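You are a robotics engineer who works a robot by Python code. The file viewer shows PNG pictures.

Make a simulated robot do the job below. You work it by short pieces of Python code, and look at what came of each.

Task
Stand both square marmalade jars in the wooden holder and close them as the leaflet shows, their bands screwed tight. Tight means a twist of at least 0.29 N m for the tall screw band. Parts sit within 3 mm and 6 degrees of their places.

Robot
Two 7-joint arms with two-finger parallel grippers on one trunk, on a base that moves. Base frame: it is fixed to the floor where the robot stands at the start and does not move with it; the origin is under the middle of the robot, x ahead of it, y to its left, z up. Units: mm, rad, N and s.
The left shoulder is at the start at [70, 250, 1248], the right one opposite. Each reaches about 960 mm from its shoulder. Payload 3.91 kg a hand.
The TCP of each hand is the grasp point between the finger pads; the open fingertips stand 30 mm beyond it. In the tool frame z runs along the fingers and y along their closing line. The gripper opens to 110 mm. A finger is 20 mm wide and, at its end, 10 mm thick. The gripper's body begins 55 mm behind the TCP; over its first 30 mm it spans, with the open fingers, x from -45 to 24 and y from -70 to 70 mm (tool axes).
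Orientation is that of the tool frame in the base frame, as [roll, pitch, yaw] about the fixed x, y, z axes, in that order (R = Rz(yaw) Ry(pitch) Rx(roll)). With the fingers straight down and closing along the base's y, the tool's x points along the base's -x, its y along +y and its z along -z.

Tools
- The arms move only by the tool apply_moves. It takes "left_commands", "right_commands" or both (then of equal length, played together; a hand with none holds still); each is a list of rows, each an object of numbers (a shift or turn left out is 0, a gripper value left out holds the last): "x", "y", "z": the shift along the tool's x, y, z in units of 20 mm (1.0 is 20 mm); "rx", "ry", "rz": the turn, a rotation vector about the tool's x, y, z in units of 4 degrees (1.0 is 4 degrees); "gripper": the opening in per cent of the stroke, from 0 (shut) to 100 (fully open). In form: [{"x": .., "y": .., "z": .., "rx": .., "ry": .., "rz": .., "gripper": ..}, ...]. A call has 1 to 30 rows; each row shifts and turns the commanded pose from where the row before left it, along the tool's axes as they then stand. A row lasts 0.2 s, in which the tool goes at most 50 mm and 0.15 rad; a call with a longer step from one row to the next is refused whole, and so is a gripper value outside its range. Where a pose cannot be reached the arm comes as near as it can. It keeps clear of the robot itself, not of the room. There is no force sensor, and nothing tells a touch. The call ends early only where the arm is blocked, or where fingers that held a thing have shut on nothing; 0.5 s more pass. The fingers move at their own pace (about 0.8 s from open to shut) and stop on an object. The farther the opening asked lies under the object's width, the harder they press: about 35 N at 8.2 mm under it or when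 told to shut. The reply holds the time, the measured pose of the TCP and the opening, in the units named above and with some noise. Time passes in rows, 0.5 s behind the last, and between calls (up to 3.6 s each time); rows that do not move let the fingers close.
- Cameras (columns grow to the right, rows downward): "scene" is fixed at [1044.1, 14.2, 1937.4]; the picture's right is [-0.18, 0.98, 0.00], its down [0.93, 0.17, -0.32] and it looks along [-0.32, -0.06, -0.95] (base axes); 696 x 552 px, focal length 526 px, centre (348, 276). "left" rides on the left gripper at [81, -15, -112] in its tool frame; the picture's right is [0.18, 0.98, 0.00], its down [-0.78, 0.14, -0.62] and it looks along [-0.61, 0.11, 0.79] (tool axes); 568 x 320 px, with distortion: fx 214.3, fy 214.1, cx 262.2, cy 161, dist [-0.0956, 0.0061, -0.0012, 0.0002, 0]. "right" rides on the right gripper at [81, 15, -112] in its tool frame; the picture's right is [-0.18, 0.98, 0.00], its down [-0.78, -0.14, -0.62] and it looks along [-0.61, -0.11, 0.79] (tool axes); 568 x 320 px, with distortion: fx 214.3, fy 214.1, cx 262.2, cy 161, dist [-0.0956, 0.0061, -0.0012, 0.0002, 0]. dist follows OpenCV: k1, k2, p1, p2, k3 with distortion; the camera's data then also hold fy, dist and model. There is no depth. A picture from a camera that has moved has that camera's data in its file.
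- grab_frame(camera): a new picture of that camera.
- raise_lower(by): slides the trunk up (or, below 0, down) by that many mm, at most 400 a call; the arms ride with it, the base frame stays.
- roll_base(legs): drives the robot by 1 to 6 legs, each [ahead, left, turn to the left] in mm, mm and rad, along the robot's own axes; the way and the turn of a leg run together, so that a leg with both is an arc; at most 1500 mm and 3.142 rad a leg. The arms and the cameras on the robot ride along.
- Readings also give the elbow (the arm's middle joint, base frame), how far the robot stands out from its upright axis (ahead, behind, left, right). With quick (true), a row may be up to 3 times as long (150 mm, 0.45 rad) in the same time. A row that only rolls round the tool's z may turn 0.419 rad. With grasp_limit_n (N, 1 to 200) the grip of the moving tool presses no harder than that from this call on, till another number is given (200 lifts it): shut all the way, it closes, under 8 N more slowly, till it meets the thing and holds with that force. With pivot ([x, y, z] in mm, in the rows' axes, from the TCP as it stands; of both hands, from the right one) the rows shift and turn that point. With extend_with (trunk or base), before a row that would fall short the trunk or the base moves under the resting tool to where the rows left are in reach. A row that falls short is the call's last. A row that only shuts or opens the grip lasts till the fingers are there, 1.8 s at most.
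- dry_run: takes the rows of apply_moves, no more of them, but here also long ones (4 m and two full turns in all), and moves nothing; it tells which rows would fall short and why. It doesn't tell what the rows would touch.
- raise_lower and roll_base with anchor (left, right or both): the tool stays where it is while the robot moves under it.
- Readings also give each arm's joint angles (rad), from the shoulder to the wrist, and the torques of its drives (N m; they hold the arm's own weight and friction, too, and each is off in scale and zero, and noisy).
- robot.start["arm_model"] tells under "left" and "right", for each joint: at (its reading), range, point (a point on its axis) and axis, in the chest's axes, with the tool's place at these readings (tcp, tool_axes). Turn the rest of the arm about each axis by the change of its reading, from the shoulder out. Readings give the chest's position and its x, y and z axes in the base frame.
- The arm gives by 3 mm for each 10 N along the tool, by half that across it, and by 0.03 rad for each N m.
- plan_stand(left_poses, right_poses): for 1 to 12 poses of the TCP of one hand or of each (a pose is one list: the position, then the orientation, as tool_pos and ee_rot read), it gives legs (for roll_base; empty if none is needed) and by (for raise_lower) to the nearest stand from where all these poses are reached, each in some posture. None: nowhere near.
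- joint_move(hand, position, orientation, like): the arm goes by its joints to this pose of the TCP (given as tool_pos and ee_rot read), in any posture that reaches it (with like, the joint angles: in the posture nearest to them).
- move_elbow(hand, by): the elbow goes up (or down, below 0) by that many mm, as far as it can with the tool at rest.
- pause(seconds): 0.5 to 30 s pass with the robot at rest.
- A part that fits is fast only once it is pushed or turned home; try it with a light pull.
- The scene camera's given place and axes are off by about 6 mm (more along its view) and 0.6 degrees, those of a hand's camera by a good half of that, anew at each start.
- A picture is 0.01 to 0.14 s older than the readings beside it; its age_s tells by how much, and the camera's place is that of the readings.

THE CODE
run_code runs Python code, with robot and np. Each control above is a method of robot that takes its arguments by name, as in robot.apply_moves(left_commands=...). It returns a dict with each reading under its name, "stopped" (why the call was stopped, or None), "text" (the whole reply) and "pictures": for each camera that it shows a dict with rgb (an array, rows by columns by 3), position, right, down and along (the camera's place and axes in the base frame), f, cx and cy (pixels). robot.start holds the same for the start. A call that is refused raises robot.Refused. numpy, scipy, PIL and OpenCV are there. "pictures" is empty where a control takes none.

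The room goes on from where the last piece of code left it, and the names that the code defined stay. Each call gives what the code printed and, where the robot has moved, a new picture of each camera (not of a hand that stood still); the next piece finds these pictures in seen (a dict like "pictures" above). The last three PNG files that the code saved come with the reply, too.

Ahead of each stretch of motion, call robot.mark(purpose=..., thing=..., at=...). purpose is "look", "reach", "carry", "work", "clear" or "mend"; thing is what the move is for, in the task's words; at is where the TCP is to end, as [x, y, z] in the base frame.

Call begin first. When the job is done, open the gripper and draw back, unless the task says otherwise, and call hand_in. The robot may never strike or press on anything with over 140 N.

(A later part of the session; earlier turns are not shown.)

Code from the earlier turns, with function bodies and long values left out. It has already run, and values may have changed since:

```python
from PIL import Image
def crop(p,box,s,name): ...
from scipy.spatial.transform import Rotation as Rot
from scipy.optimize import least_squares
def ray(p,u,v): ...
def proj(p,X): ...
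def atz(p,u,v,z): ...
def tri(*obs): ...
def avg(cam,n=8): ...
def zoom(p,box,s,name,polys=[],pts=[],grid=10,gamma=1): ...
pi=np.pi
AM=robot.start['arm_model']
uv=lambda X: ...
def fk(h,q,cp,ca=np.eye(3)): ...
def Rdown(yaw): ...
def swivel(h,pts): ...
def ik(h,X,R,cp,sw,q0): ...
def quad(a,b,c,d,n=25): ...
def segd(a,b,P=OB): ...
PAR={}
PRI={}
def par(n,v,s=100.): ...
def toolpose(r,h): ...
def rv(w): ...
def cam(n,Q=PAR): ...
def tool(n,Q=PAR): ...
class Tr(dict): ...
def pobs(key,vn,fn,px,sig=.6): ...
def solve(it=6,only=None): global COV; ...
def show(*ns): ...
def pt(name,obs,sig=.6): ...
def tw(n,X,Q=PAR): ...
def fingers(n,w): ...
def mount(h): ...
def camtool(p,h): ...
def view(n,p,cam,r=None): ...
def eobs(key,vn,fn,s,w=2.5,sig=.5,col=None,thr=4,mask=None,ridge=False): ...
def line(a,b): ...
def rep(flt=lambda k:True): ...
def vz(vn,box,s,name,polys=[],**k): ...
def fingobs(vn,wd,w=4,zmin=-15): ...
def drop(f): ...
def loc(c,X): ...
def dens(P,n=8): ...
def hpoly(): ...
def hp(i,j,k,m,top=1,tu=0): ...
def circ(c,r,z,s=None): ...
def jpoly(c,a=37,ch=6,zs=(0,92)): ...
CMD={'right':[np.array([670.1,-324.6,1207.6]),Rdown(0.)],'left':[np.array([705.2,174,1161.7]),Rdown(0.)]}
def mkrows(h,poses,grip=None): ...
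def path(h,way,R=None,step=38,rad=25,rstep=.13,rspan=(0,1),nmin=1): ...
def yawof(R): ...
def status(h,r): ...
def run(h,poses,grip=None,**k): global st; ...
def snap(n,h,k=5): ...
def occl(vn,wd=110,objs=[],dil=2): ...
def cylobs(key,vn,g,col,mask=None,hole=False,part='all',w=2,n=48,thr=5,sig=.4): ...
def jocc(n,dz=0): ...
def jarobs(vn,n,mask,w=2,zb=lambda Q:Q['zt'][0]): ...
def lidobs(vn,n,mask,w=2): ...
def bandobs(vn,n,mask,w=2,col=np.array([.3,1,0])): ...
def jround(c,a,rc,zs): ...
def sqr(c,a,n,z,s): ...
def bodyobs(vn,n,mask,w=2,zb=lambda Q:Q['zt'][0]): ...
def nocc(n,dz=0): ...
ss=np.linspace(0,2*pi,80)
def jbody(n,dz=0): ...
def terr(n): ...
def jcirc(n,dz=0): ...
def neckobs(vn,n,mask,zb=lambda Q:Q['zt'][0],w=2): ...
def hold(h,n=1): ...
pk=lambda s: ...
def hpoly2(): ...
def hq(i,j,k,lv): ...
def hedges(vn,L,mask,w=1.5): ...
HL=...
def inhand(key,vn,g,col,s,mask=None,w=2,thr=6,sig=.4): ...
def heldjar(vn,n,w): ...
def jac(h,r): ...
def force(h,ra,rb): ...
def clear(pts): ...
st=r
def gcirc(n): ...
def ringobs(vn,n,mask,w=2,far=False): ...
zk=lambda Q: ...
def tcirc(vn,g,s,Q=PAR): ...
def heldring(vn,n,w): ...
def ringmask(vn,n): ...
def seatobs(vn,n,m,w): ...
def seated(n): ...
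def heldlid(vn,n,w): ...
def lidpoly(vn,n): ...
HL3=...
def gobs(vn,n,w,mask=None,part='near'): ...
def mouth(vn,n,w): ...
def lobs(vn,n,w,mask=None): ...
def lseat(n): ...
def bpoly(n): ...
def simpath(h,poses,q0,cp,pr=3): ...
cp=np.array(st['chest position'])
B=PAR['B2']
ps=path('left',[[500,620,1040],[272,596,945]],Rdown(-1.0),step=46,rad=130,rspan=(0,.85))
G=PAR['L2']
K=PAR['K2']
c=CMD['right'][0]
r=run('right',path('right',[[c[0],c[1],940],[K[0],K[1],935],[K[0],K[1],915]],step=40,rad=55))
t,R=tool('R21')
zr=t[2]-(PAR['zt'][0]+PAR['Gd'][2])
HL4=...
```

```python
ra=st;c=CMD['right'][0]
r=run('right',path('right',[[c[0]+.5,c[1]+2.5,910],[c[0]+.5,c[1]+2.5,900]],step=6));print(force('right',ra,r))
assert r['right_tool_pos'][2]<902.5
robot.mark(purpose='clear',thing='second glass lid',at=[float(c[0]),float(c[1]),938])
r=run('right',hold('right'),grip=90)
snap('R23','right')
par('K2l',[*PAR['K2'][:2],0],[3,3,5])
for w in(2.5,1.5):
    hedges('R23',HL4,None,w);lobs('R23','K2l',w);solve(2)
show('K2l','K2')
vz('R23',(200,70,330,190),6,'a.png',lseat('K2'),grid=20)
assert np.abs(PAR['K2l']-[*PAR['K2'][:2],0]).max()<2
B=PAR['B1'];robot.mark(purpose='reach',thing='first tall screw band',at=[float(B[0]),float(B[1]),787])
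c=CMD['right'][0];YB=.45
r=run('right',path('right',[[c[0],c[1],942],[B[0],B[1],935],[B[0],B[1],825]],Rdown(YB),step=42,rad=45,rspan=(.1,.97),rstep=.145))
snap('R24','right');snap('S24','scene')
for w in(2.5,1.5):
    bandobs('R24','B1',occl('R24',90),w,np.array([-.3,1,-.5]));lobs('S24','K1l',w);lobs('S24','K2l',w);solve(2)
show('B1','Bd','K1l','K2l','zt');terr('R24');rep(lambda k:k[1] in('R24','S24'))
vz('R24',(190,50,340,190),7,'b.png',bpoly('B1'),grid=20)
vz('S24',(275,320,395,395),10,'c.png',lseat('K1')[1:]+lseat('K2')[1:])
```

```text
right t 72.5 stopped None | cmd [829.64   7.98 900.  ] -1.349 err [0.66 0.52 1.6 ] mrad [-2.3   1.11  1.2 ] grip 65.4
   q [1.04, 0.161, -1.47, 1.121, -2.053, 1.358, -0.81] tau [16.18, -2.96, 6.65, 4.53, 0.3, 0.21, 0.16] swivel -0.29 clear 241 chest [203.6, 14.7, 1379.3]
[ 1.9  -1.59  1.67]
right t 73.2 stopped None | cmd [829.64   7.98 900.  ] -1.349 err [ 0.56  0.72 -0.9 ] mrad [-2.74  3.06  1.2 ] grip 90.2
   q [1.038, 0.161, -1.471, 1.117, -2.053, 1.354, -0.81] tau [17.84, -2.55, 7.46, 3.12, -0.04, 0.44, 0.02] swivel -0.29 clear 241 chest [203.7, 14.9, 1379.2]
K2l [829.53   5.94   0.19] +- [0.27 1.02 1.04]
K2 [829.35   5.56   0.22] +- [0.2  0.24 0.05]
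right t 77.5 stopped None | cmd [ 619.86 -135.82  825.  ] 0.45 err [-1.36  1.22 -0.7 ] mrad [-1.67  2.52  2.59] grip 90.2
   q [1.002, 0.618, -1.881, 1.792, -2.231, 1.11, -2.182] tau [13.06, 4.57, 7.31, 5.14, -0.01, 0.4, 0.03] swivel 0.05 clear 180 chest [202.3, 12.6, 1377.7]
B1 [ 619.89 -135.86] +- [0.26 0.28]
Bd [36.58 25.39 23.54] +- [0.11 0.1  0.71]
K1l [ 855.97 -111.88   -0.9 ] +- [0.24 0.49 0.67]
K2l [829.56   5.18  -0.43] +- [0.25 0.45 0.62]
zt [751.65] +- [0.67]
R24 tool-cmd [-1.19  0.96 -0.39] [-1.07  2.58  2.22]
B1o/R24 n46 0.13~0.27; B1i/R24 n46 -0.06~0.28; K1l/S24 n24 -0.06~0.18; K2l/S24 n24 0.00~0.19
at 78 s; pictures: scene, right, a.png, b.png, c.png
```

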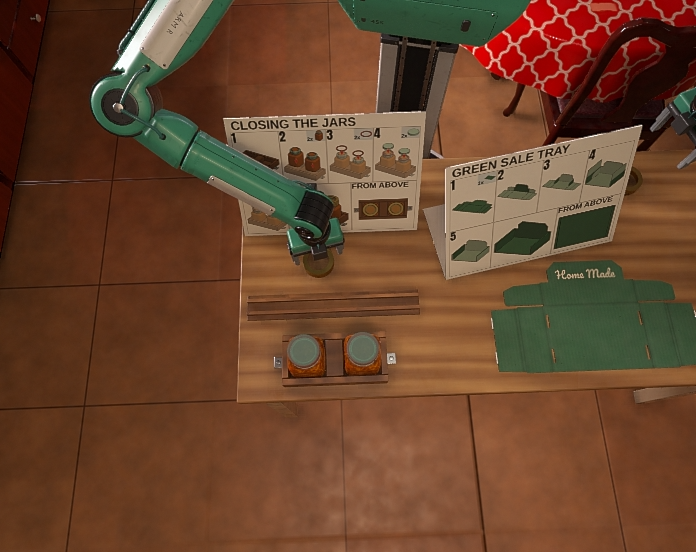

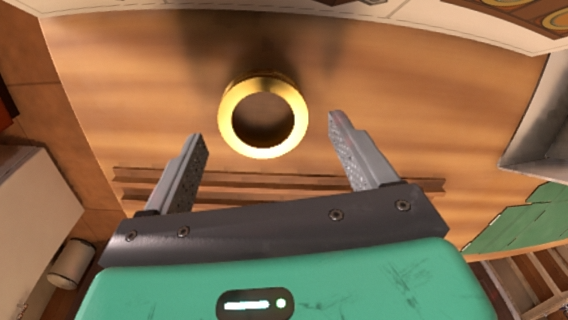

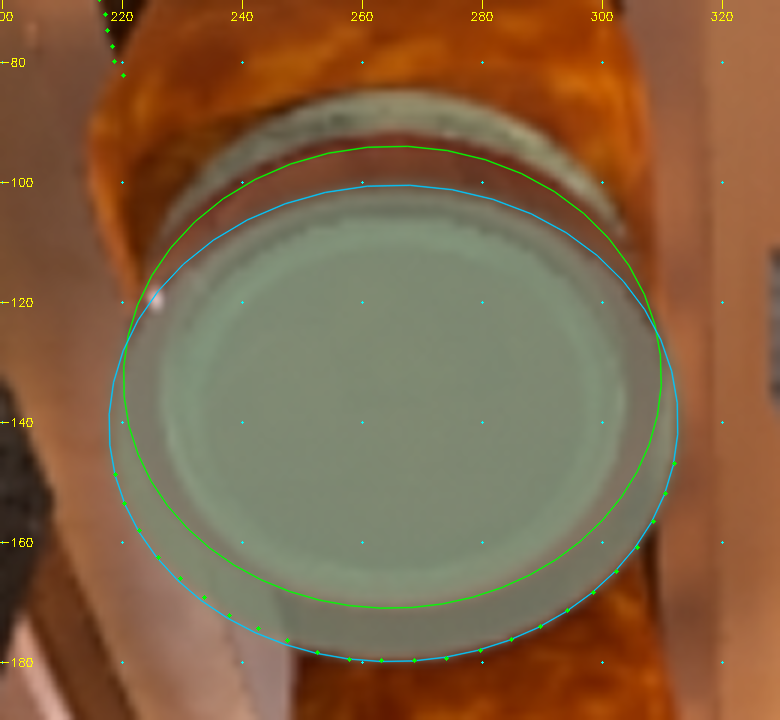

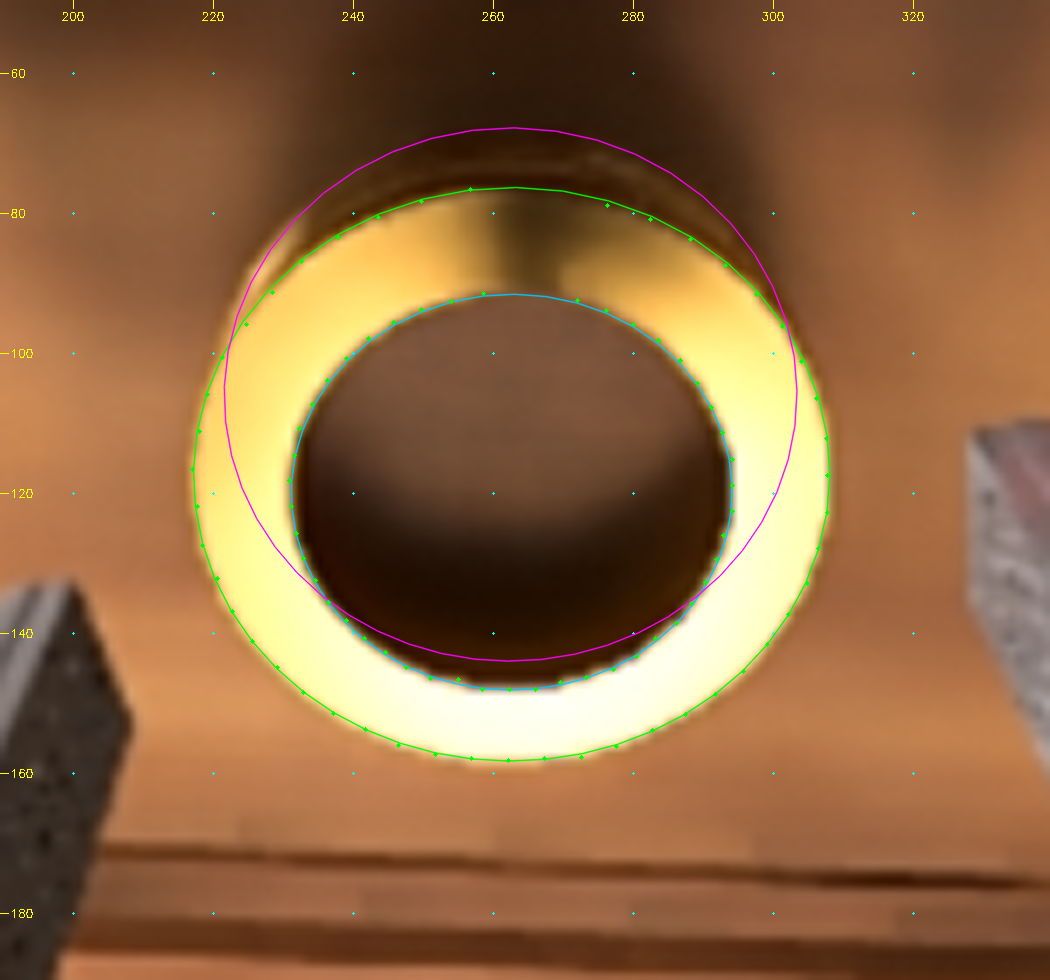

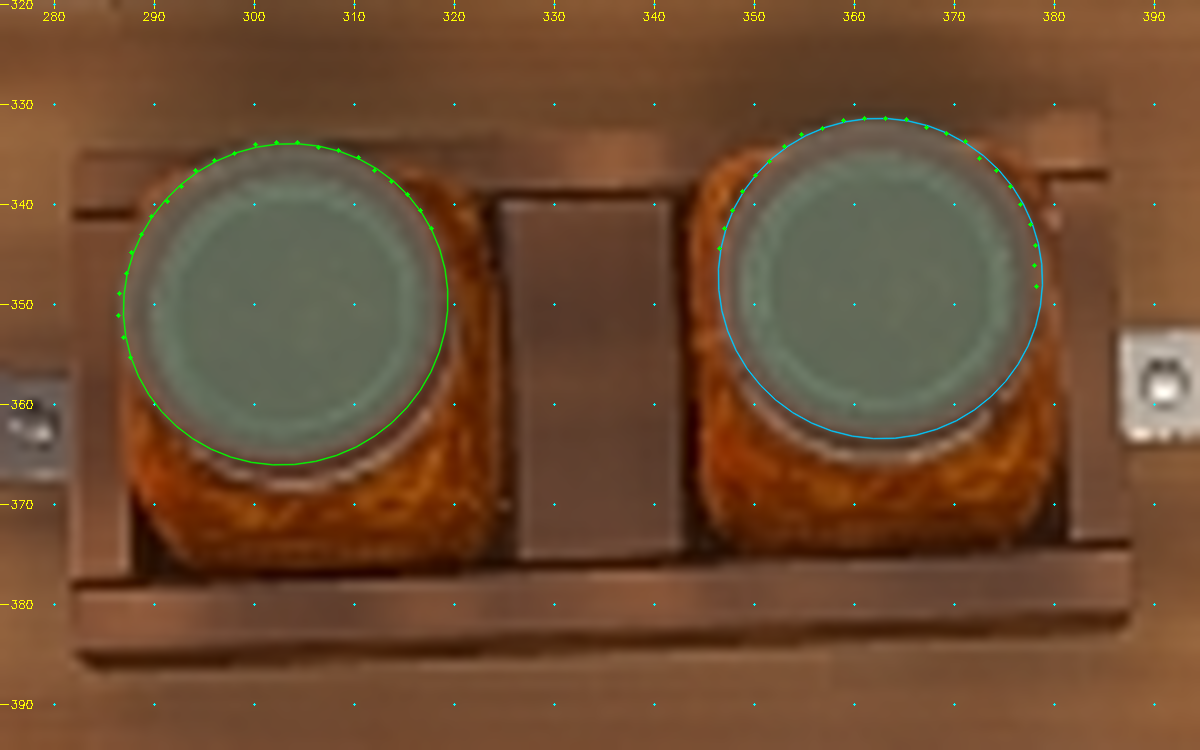

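```python
B=PAR['B1']
r=run('right',path('right',[[B[0]+1.1,B[1]-.9,786]],step=16))
r=run('right',hold('right'),grip=0,grasp_limit_n=15)
assert 68<r['right_gripper_width']<78
snap('R25','right',5)
t,R=tool('R25');zr=t[2]-(PAR['zt'][0]+PAR['Bd'][2]);print(zr)
par('IB1',[0,0,zr],[5,5,.6])
def heldband(vn,n,w,col=np.array([-.3,1,-.5])):
    s=np.linspace(0,2*pi,48,endpoint=False)
    inhand(n+'o',vn,lambda Q:(*Q[n][:2],Q['Bd'][0],Q[n][2]),-col,s,lambda px:px[:,1]<192,w,thr=4)
    inhand(n+'i',vn,lambda Q:(*Q[n][:2],Q['Bd'][1],Q[n][2]),col,s,None,w,thr=4)
def hbpoly(vn,n):
    x,y,z=PAR[n];d=PAR['Bd'];return [tcirc(vn,(x,y,a,b),ss) for a,b in[(d[0],z),(d[1],z),(d[0],z+d[2])]]
for w in(3,1.5):heldband('R25','IB1',w);solve(2)
show('IB1')
K=PAR['K1'];robot.mark(purpose='carry',thing='first tall screw band',at=[float(K[0]),float(K[1]),900])
c=CMD['right'][0];o=Rdown(.5)@np.r_[PAR['IB1'][:2],0]
r=run('right',path('right',[[c[0]+10,c[1],950],[K[0]-o[0],K[1]-o[1],945],[K[0]-o[0],K[1]-o[1],923]],Rdown(.5),step=42,rad=70))
snap('R26','right');terr('R26')
HL5=[h for h in HL if h[0] in('n1','nm','n2','l2','r1','l1')]
for w in(3,1.5):heldband('R26','IB1',w);hedges('R26',HL5[:3],None,w);solve(2)
show('IB1');rep(lambda k:k[1] in('R25','R26'));terr('R26');print(tw('R26',PAR['IB1']+[0,0,23.5]),PAR['K1'],PAR['K1l'])
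vz('R26',(180,20,420,205),6,'a.png',hbpoly('R26','IB1')+lseat('K1')+hpoly2()[2:],grid=20,gamma=.7)
```

```text
right t 78.7 stopped None | cmd [ 620.99 -136.76  786.  ] 0.45 err [-1.89  1.66  0.7 ] mrad [-1.67  2.52  0.59] grip 90.2
   q [0.953, 0.581, -1.895, 1.689, -2.253, 1.047, -2.206] tau [12.62, 5.2, 6.71, 4.68, -0.2, 0.3, 0.06] swivel 0.06 clear 165 chest [202.4, 12.8, 1377.7]
right t 80.3 stopped None | cmd [ 620.99 -136.76  786.  ] 0.45 err [-2.09  1.56  1.  ] mrad [-4.1   0.24 -1.4 ] grip 71.5
   q [0.953, 0.581, -1.895, 1.691, -2.258, 1.051, -2.201] tau [12.29, 4.36, 6.78, 3.8, 0.03, 0.27, -0.05] swivel 0.06 clear 165 chest [202.3, 12.8, 1377.7]
12.180957714435408
IB1 [-0.74  0.04 11.2 ] +- [0.34 0.11 0.4 ]
right t 83.4 stopped None | cmd [ 855.5  -111.94  923.  ] 0.5 err [-2.1   1.64  0.  ] mrad [-3.23  0.52 -4.4 ] grip 71.5
   q [1.222, 0.389, -1.703, 1.234, -1.806, 1.22, -2.726] tau [17.53, 0.19, 8.19, 1.27, -0.12, 0.37, 0.0] swivel 0.04 clear 285 chest [204.0, 12.8, 1378.4]
R26 tool-cmd [-1.36  1.13  0.26] [-3.71  0.05 -5.  ]
IB1 [-0.67  0.04 11.11] +- [0.3  0.08 0.38]
IB1o/R25 n34 0.03~0.24; IB1i/R25 n36 -0.11~0.24; IB1o/R26 n31 0.04~0.23; IB1i/R26 n31 -0.20~0.25; hn1/R26 n12 0.04~0.08; hnm/R26 n12 -0.02~0.15; hn2/R26 n12 0.00~0.18
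R26 tool-cmd [-0.92  1.23  0.34] [-3.66 -0.18 -5.  ]
[[ 855.16 -110.49  888.73]] [ 856.12 -111.58    0.22] [ 855.97 -111.92   -0.88]
at 83 s; pictures: scene, right, a.png
```

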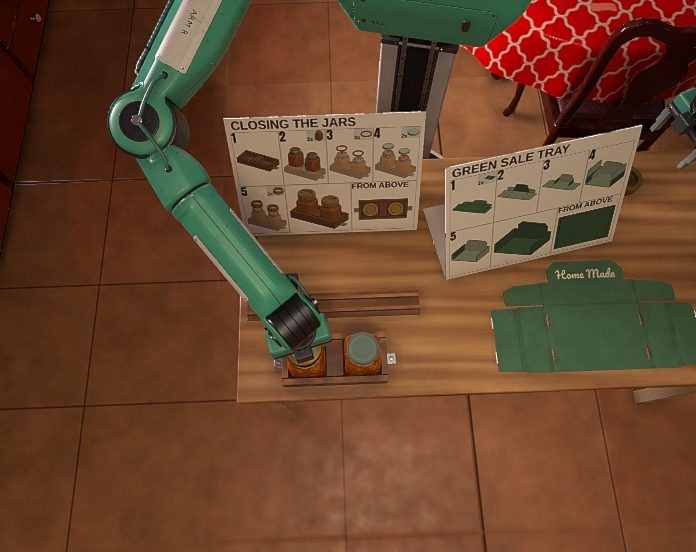

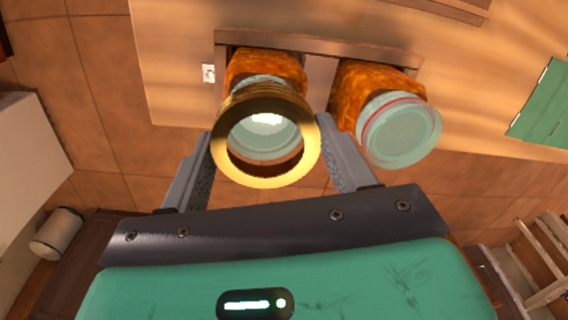

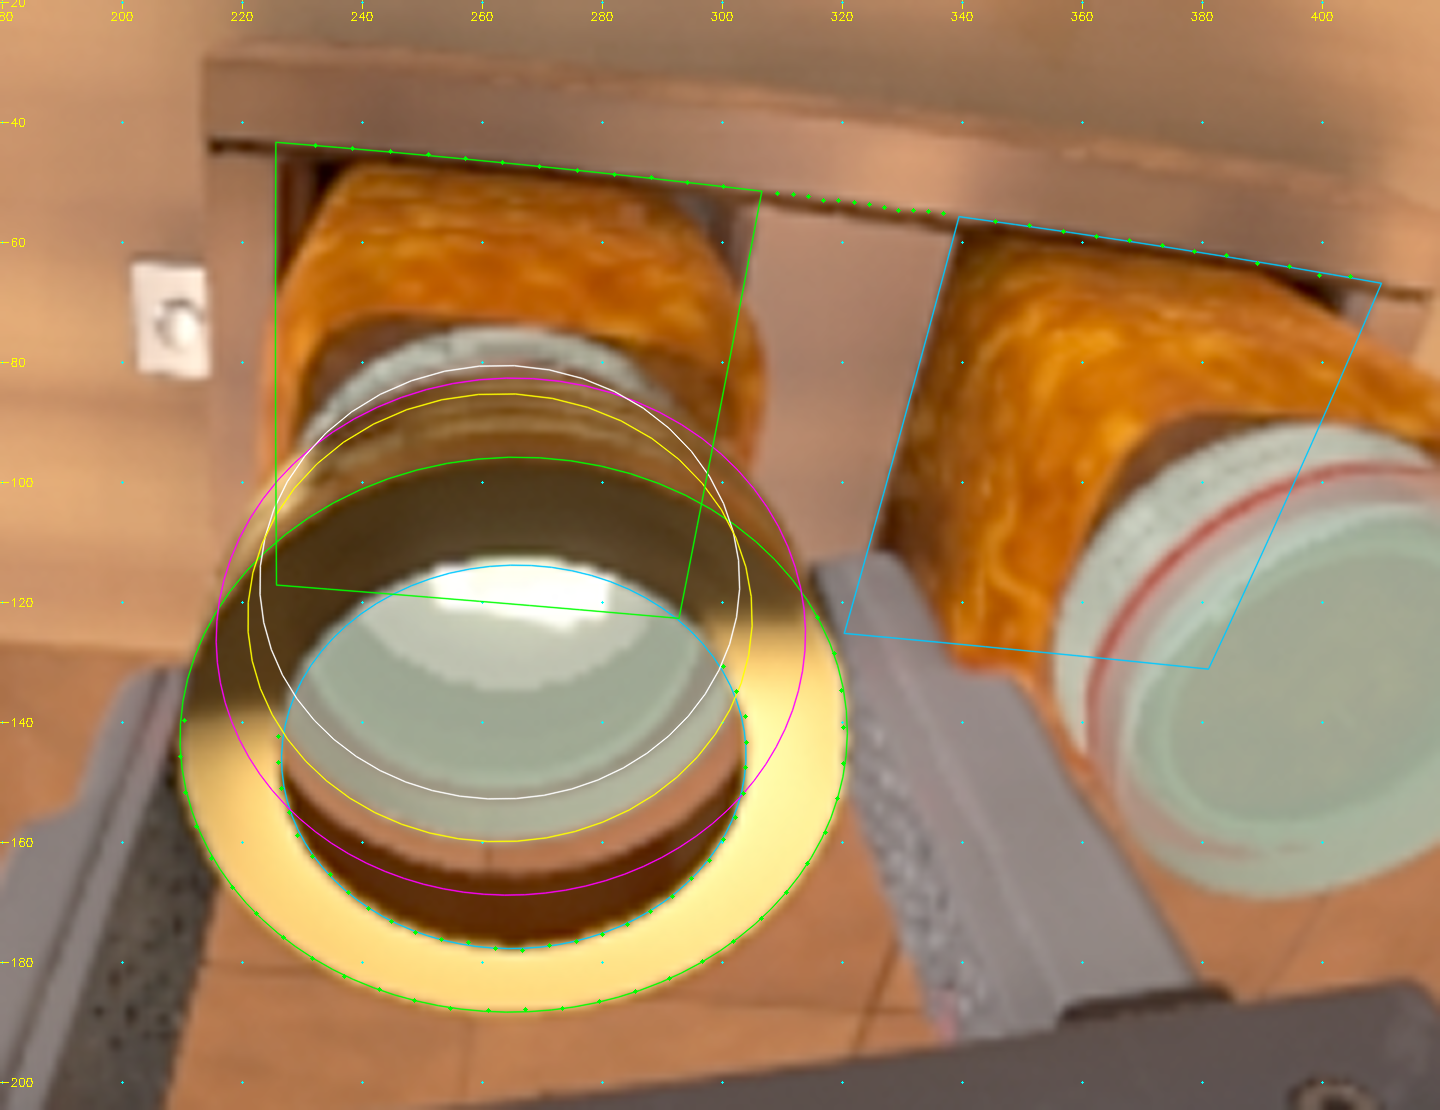

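```python
par('Bi',[34,0],[2,1.5])
def heldband2(vn,n,w,col=[-1,-1,-1]):
    inhand(n+'ib',vn,lambda Q:(*Q[n][:2],Q['Bi'][0],Q[n][2]+Q['Bd'][2]+Q['Bi'][1]),col,pi+np.linspace(-.8,.8,16)-.17*(1 if vn[0]=='R' else -1),None,w)
    inhand(n+'in',vn,lambda Q:(*Q[n][:2],Q['Bd'][1],Q[n][2]),[-1,-1,-1],np.r_[np.linspace(-1.3,-.7,5),np.linspace(.4,.9,5)],None,w)
for w in(2.5,1.5):
    heldband2('R26','IB1',w);lobs('R26','K1l',w,lambda px:(px[:,0]>232)&(px[:,0]<300)&(px[:,1]>135));lobs('R26','K2l',w);hedges('R26',HL5,None,w);gobs('R26','K2g',w);solve(2)
show('IB1','Bi','Bd');rep(lambda k:k[1] in('R26',));terr('R26');print(tw('R26',PAR['IB1']+[0,0,23.5]),PAR['K1'],PAR['K1l'],PAR['K1g'],zk(PAR)+PAR['Jd'][4])
vz('R26',(200,65,330,195),9,'a.png',grid=20,gamma=.6)
```

```text
IB1 [-0.12  0.05 10.84] +- [0.27 0.08 0.37]
Bi [33.57  0.56] +- [0.92 1.19]
Bd [36.57 25.61 23.43] +- [0.09 0.08 0.67]
IB1o/R26 n31 0.05~0.31; IB1i/R26 n31 -0.14~0.19; IB1ib/R26 n16 0.01~0.21; IB1in/R26 n8 -0.30~0.12; K1l/R26 n16 -0.04~0.10; K2l/R26 n24 0.02~0.19; hn1/R26 n12 0.05~0.09; hnm/R26 n12 -0.01~0.12; hn2/R26 n12 -0.00~0.18; hl2/R26 n11 0.06~0.25; hr1/R26 n11 -0.25~0.30; hl1/R26 n12 0.18~0.37; K2g/R26 n17 0.03~0.16
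R26 tool-cmd [-0.86  1.01  0.07] [-3.8  -0.18 -5.18]
[[ 854.73 -110.96  888.73]] [ 856.09 -111.53    0.22] [ 856.03 -111.64   -0.57] [ 856.32 -111.25] 867.2195730215907
at 83 s; pictures: a.png
```

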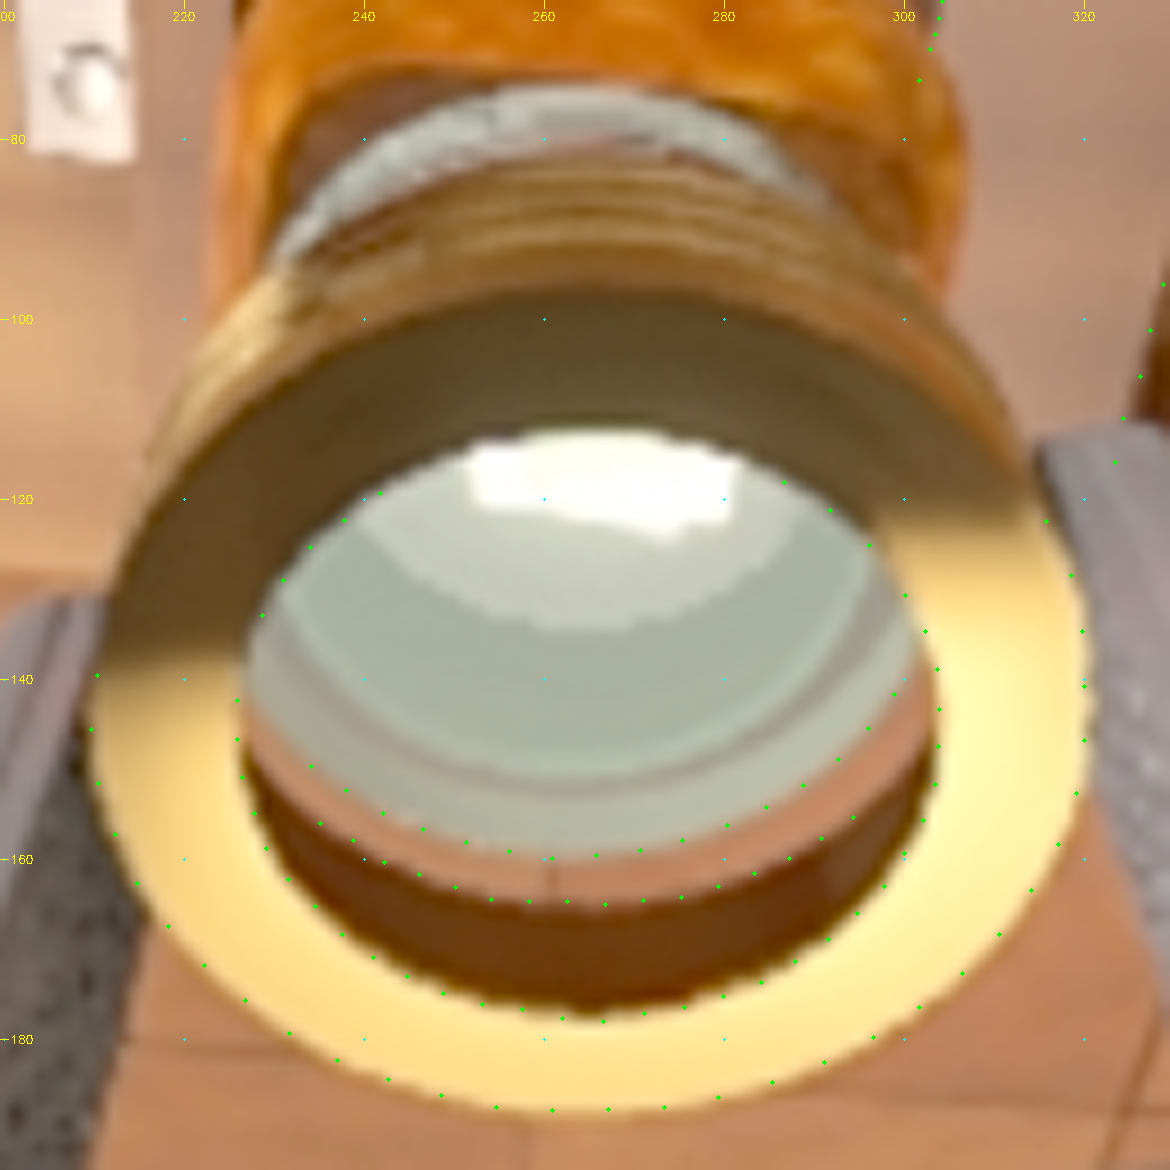

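```python
ra=st;c=CMD['right'][0]
r=run('right',path('right',[[c[0]+1.3,c[1]-.6,920],[c[0]+1.3,c[1]-.6,899]],step=5));print(force('right',ra,r))
def check(n,h='right',held='IB1',HLx=None,pic=True):
    snap(n,h,4);par('I'+n,PAR[held],[2,2,2])
    for w in(3,1.5):
        heldband(n,'I'+n,w)
        inhand('I'+n+'in',n,lambda Q:(*Q['I'+n][:2],Q['Bd'][1],Q['I'+n][2]),None,np.linspace(-1.2,1.2,14),None,w)
        if HLx: hedges(n,HLx,occl(n,72,objs=[jocc('K1',7),jocc('K2',7)]),w)
        solve(3,only=['v_'+n,'I'+n])
    terr(n);print('in hand',PAR['I'+n],'band top',tw(n,PAR['I'+n]))
check('R27',HLx=HL5)
vz('R27',(180,20,440,205),5,'a.png',hbpoly('R27','IB1')+hpoly2()[2:],grid=20,gamma=.7)
```

```text
right t 85.0 stopped None | cmd [ 856.8  -112.54  899.  ] 0.5 err [-1.5   1.24  3.9 ] mrad [-1.48  1.47 -4.41] grip 71.5
   q [1.194, 0.368, -1.709, 1.182, -1.812, 1.192, -2.752] tau [15.37, 0.31, 6.16, -0.06, -0.26, 0.11, 0.05] swivel 0.04 clear 277 chest [201.4, 13.5, 1378.9]
[-2.19 -0.03  6.41]
R27 tool-cmd [-1.18  0.56  4.23] [-1.7  -0.39 -4.86]
in hand [ 0.45  0.12 10.24] band top [[ 855.17 -112.1   893.  ]]
at 85 s; pictures: scene, right, a.png
```

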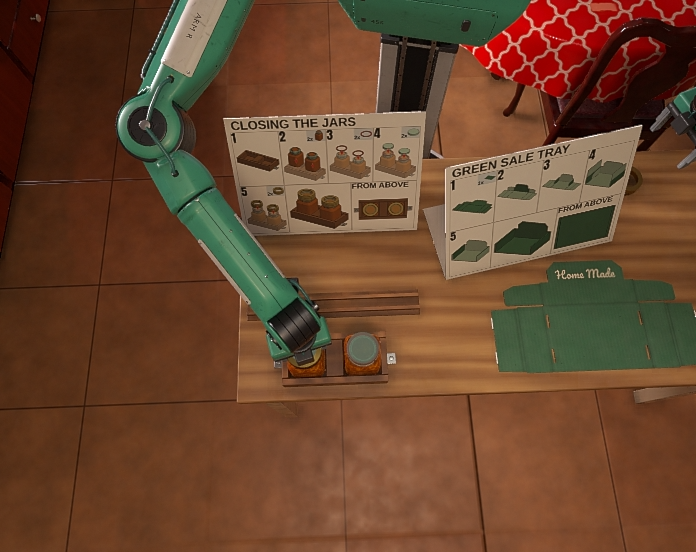

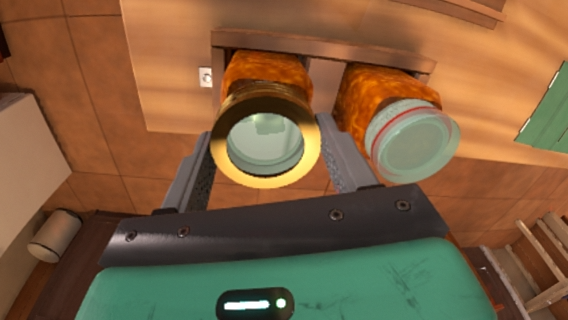

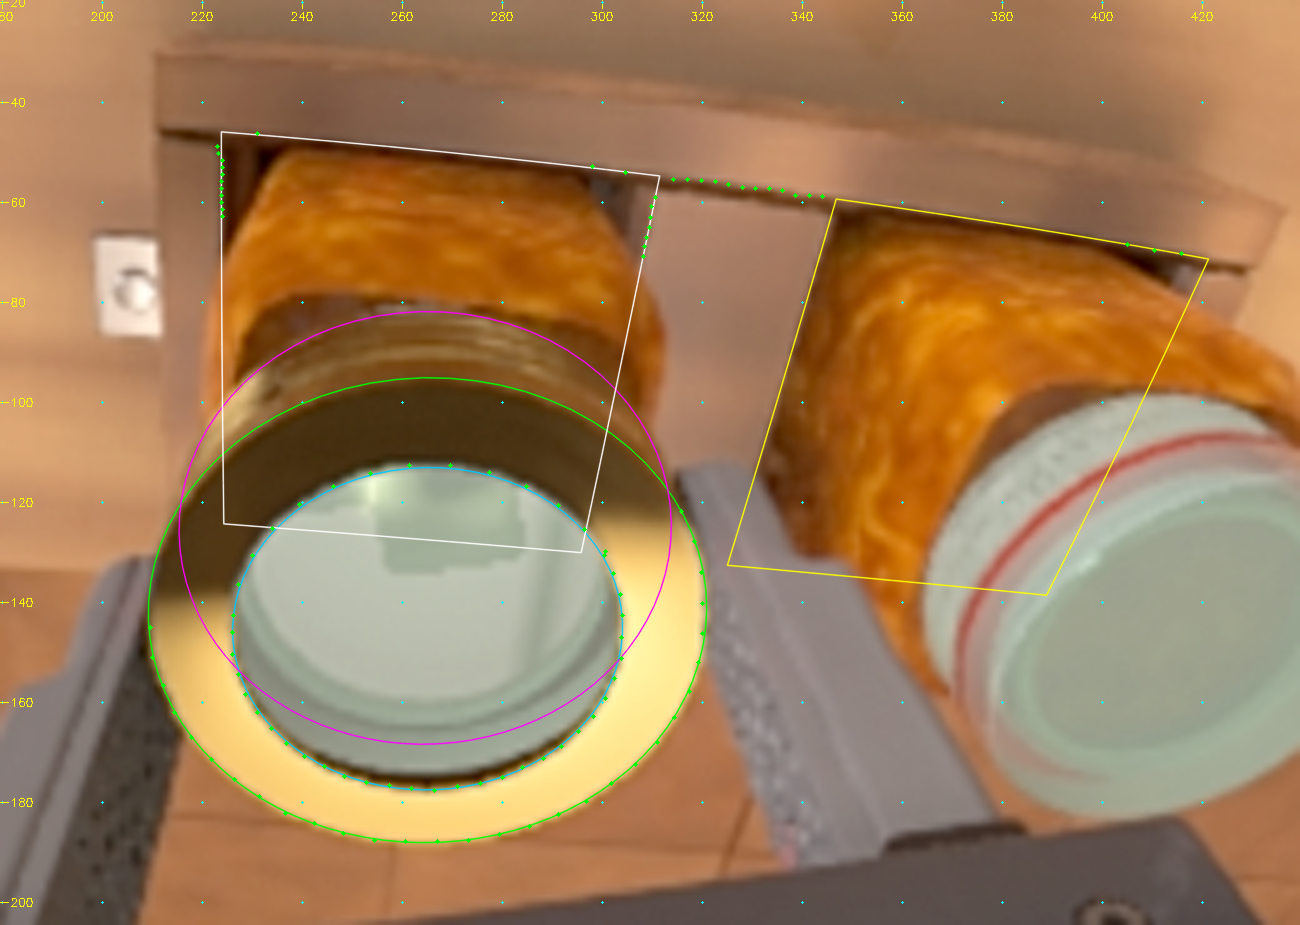

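```python
def turn(h,ang,dz=0,dxy=(0,0),rate=.3):
    p,R=CMD[h]
    for n in range(1,31):
        v=np.ones(n)
        if n>3: v[0]=v[-1]=.5
        s=np.cumsum(v)/v.sum()
        if abs(ang)/v.sum()<=rate:break
    return [(p+np.r_[np.array(dxy)*min(1,3*a),dz*a],R@rv([0,0,ang*a])) for a in s]
ps=turn('right',2.0,-.5,(.7,.4))
try: print(robot.dry_run(right_commands=mkrows('right',ps))['text']);r=run('right',ps)
except robot.Refused as e:
    print('refused',e);r=run('right',turn('right',2.0,-.5,(.7,.4),.145))
print(force('right',ra,r))
check('R28',HLx=HL3)
vz('R28',(150,0,400,205),5,'a.png',hbpoly('R28','IB1')+hpoly2()[2:],grid=20,gamma=.7)
```

```text
every row is in reach
right t 87.0 stopped None | cmd [ 857.5  -112.14  898.5 ] -1.5 err [-0.5  -0.36  1.9 ] mrad [-3.32  4.36  2.4 ] grip 71.4
   q [1.11, 0.367, -1.559, 1.169, -1.916, 1.272, -0.791] tau [15.67, 1.31, 6.94, 0.84, -1.08, -0.29, 0.05] swivel -0.10 clear 253 chest [201.3, 13.7, 1378.7]
[-4.15 -0.46  6.16]
R28 tool-cmd [-2.08  0.59  2.53] [-3.71  5.1   2.42]
in hand [ 0.09  0.02 10.44] band top [[ 855.38 -111.51  890.6 ]]
at 87 s; pictures: scene, right, a.png
```

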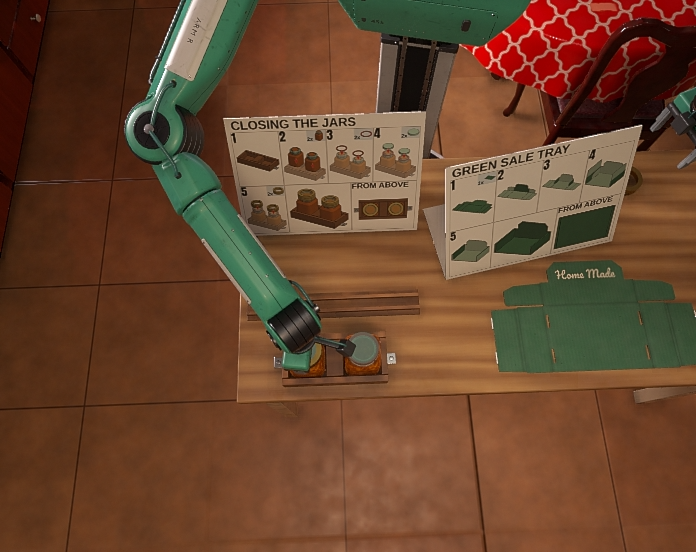

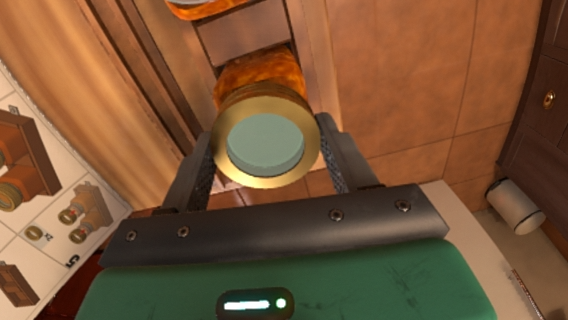

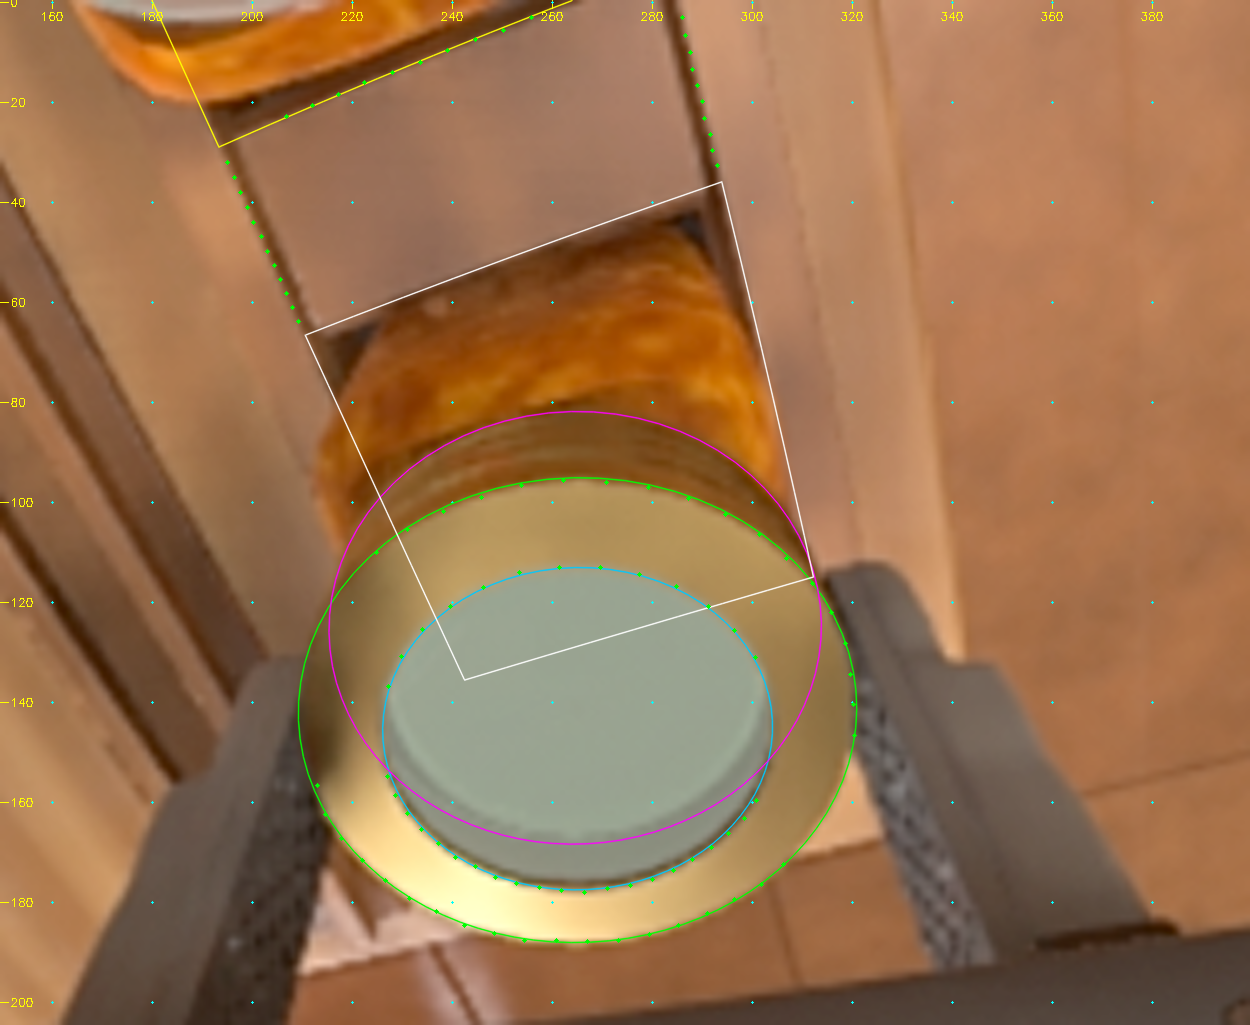

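```python
K=PAR['K1'];robot.mark(purpose='work',thing='first tall screw band',at=[float(K[0]),float(K[1]),893])
r=run('right',turn('right',3.6,-3.0,(-.8,0),.33));print(force('right',ra,r))
check('R29')
vz('R29',(100,0,400,205),4.5,'a.png',hbpoly('R29','IB1')+hpoly2()[2:],grid=20,gamma=.7)
```

```text
right t 89.7 stopped None | cmd [ 856.7  -112.14  895.5 ] 1.183 err [-0.1  -0.96  3.3 ] mrad [-4.31  0.03  2.41] grip 71.4
   q [0.876, 0.318, -1.126, 1.169, -2.244, 1.471, 2.691] tau [14.71, -1.03, 6.1, 3.58, 0.2, -0.08, 0.06] swivel -0.52 clear 182 chest [201.4, 13.6, 1378.8]
[ 1.62 -3.69  2.45]
R29 tool-cmd [-0.09 -0.19  3.39] [-3.27 -0.49  2.08]
in hand [ 0.53  0.15 10.  ] band top [[ 856.28 -112.8   888.89]]
at 90 s; pictures: scene, right, a.png
```

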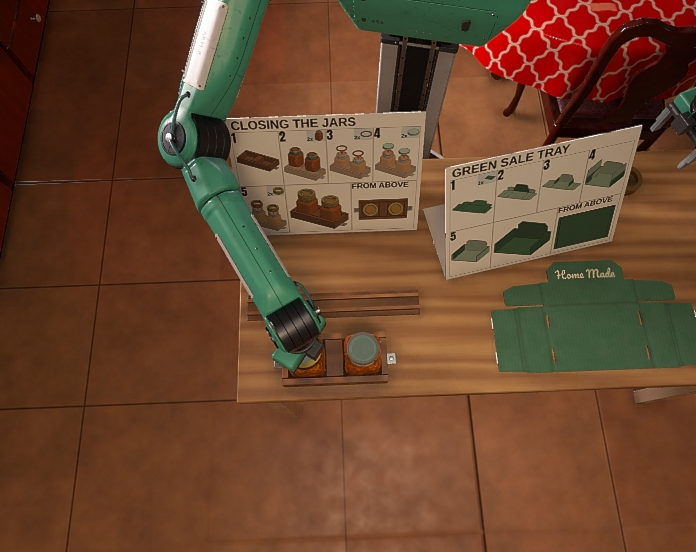

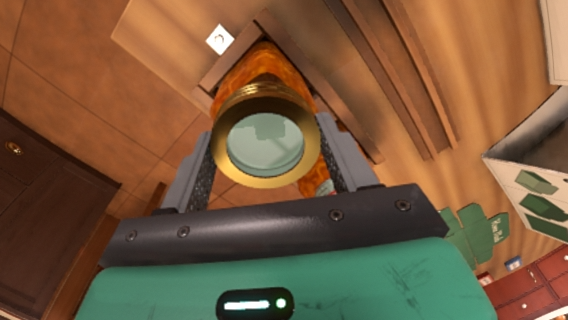

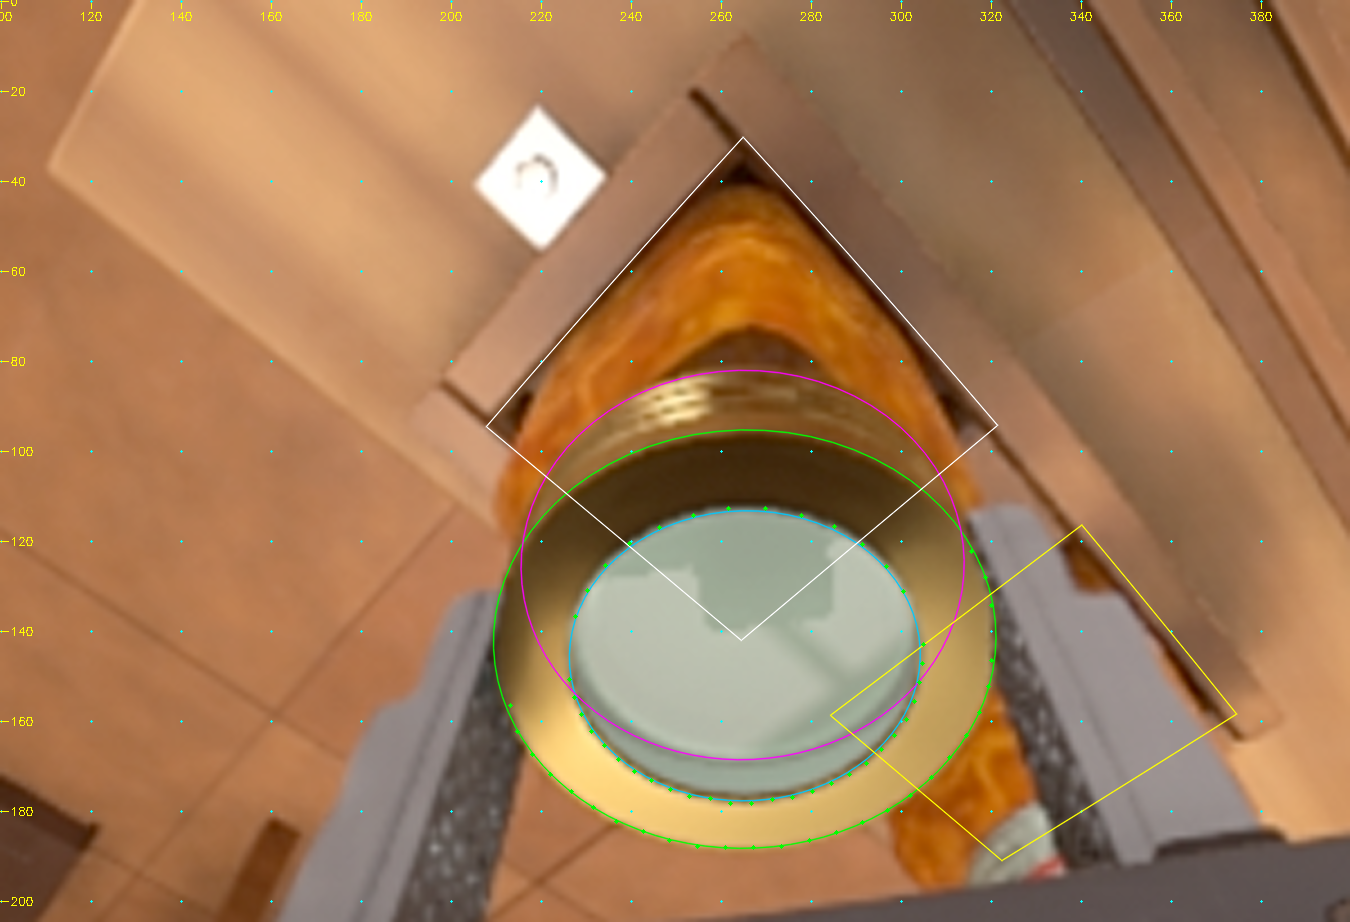

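```python
def rewind(h,ang,dz=0,dxy=(0,0),lim=15):
    b=turn(h,-ang,dz,dxy,.41);ps=hold(h)+b+[b[-1]]
    return run(h,ps,[85]*(len(ps)-1)+[0],grasp_limit_n=lim)
def lag(h,r):
    t,R=toolpose(r,h);return 1e3*Rot.from_matrix(R@CMD[h][1].T).as_rotvec()[2]
r=rewind('right',5.6,1.5,(0,.4));rb=r
assert 68<r['right_gripper_width']<76
for a in(3.2,2.4):
    r=run('right',turn('right',a,-.64*a,rate=.33));print(force('right',rb,r))
    if abs(r['right_joint torques'][6]-.05)>.2:break
check('R30')
vz('R30',(100,0,400,205),4.5,'a.png',hbpoly('R30','IR30')+hpoly2()[2:],grid=20,gamma=.7)
```

```text
right t 94.6 stopped None | cmd [ 856.7  -111.74  897.  ] 0.5 err [-1.3   0.64  0.8 ] mrad [-1.88  0.12 -2.41] grip 72.2
   q [1.197, 0.363, -1.731, 1.171, -1.799, 1.173, -2.756] tau [17.3, -0.37, 7.73, 1.94, 0.18, 0.12, 0.05] swivel 0.06 clear 278 chest [202.7, 13.4, 1378.6]
right t 97.5 stopped None | cmd [ 856.7  -111.74  894.95] -2.7 err [-0.1   0.34  0.05] mrad [0.54 0.25 1.41] grip 72.2
   q [1.052, 0.365, -1.471, 1.166, -1.988, 1.3, 0.391] tau [19.22, 1.34, 8.57, 2.89, -0.25, 0.36, 0.05] swivel -0.19 clear 237 chest [203.2, 13.5, 1378.6]
[ 0.69  1.74 -4.45]
right t 99.9 stopped None | cmd [ 856.7  -111.74  893.42] 1.183 err [-0.2   2.04  2.78] mrad [ 2.82  1.66 11.41] grip 71.6
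   q [0.883, 0.319, -1.138, 1.164, -2.229, 1.459, 2.683] tau [15.26, 3.55, 5.66, 3.79, -0.24, 0.63, 0.56] swivel -0.51 clear 185 chest [202.7, 13.8, 1378.2]
[ 3.7   2.54 -0.95]
R30 tool-cmd [0.03 1.19 2.56] [ 2.94  1.59 10.76]
in hand [ 2.39  0.13 11.64] band top [[ 855.71 -112.7   884.33]]
at 100 s; pictures: scene, a.png
```

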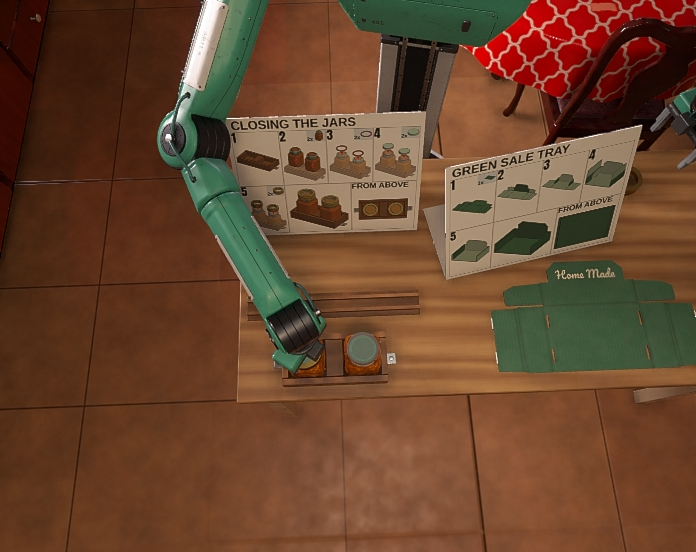

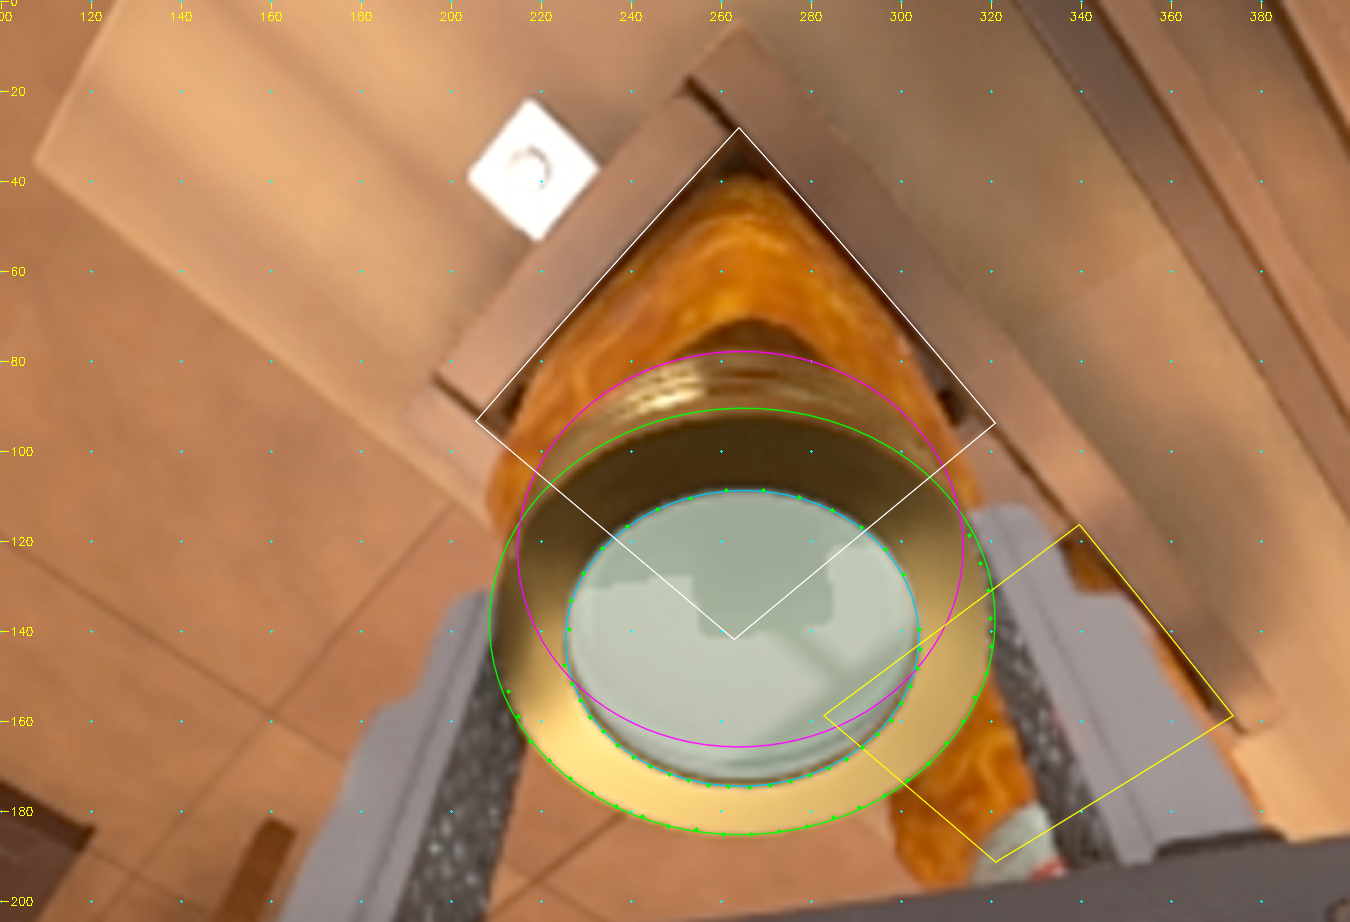

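```python
HL7=[('n1',(-1,-1,-1,'top'),(-1,-1,.8,'top'),-1),('nm',(-1,-1,1,'top'),(-1,1,-1,'top'),-1),('n2',(-1,1,-1,'top'),(-1,1,1,'top'),-1),('l1',(-.9,-1,-1,'top'),(.9,-1,-1,'top'),1),('f1',(1,-1,-1.25,'top'),(1,-1,-1,'top'),1)]
for n in['R29','R30']:
    for w in(2,1.5):
        hedges(n,HL7,None,w)
        inhand('I'+n+'on',n,lambda Q,n=n:(*Q['I'+n][:2],Q['Bd'][0],Q['I'+n][2]),[1,1,0],np.linspace(-.8,.5,12),None,w)
        solve(3,only=['v_'+n,'I'+n])
    terr(n);print(PAR['I'+n],tw(n,PAR['I'+n]));rep(lambda k:k[1]==n)
zoom(cam('R29'),(195,25,335,195),7,'a.png',grid=20,gamma=.7)
zoom(cam('R30'),(195,25,335,195),7,'b.png',grid=20,gamma=.7)
ims=[]
for vn,box in[('R4',(355,78,455,168)),('R13',(28,55,128,145)),('R10',(10,0,110,90)),('R7',(90,55,190,145))]:
    zoom(cam(vn),box,7,'t.png',grid=0,gamma=.55);ims.append(np.array(Image.open('t.png')))
import os;os.remove('t.png')
Image.fromarray(np.vstack([np.hstack(ims[:2]),np.hstack(ims[2:])])).save('c.png')
```

```text
R29 tool-cmd [-1.05  0.25  4.14] [-3.37 -0.33  5.35]
[-0.34  0.04 10.8 ] [[ 855.76 -111.6   888.83]]
IR29o/R29 n27 0.21~0.22; IR29i/R29 n26 -0.34~0.23; IR29in/R29 n13 -0.76~0.21; hn1/R29 n12 0.37~0.26; hnm/R29 n12 -0.24~0.14; hn2/R29 n12 -0.70~0.27; hl1/R29 n12 -0.08~0.27; hf1/R29 n12 0.19~0.05; IR29on/R29 n12 0.36~0.18
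R30 tool-cmd [0.08 1.56 2.71] [ 3.07  1.53 10.96]
[ 1.38  0.01 12.61] [[ 856.25 -111.42  883.51]]
IR30o/R30 n28 0.20~0.25; IR30i/R30 n26 -0.33~0.28; IR30in/R30 n14 -0.83~0.30; hn1/R30 n12 -0.00~0.06; hnm/R30 n12 -0.00~0.09; hn2/R30 n12 -0.01~0.12; hl1/R30 n12 -0.03~0.05; hf1/R30 n12 0.03~0.05; IR30on/R30 n12 0.33~0.15
at 100 s; pictures: a.png, b.png, c.png
```

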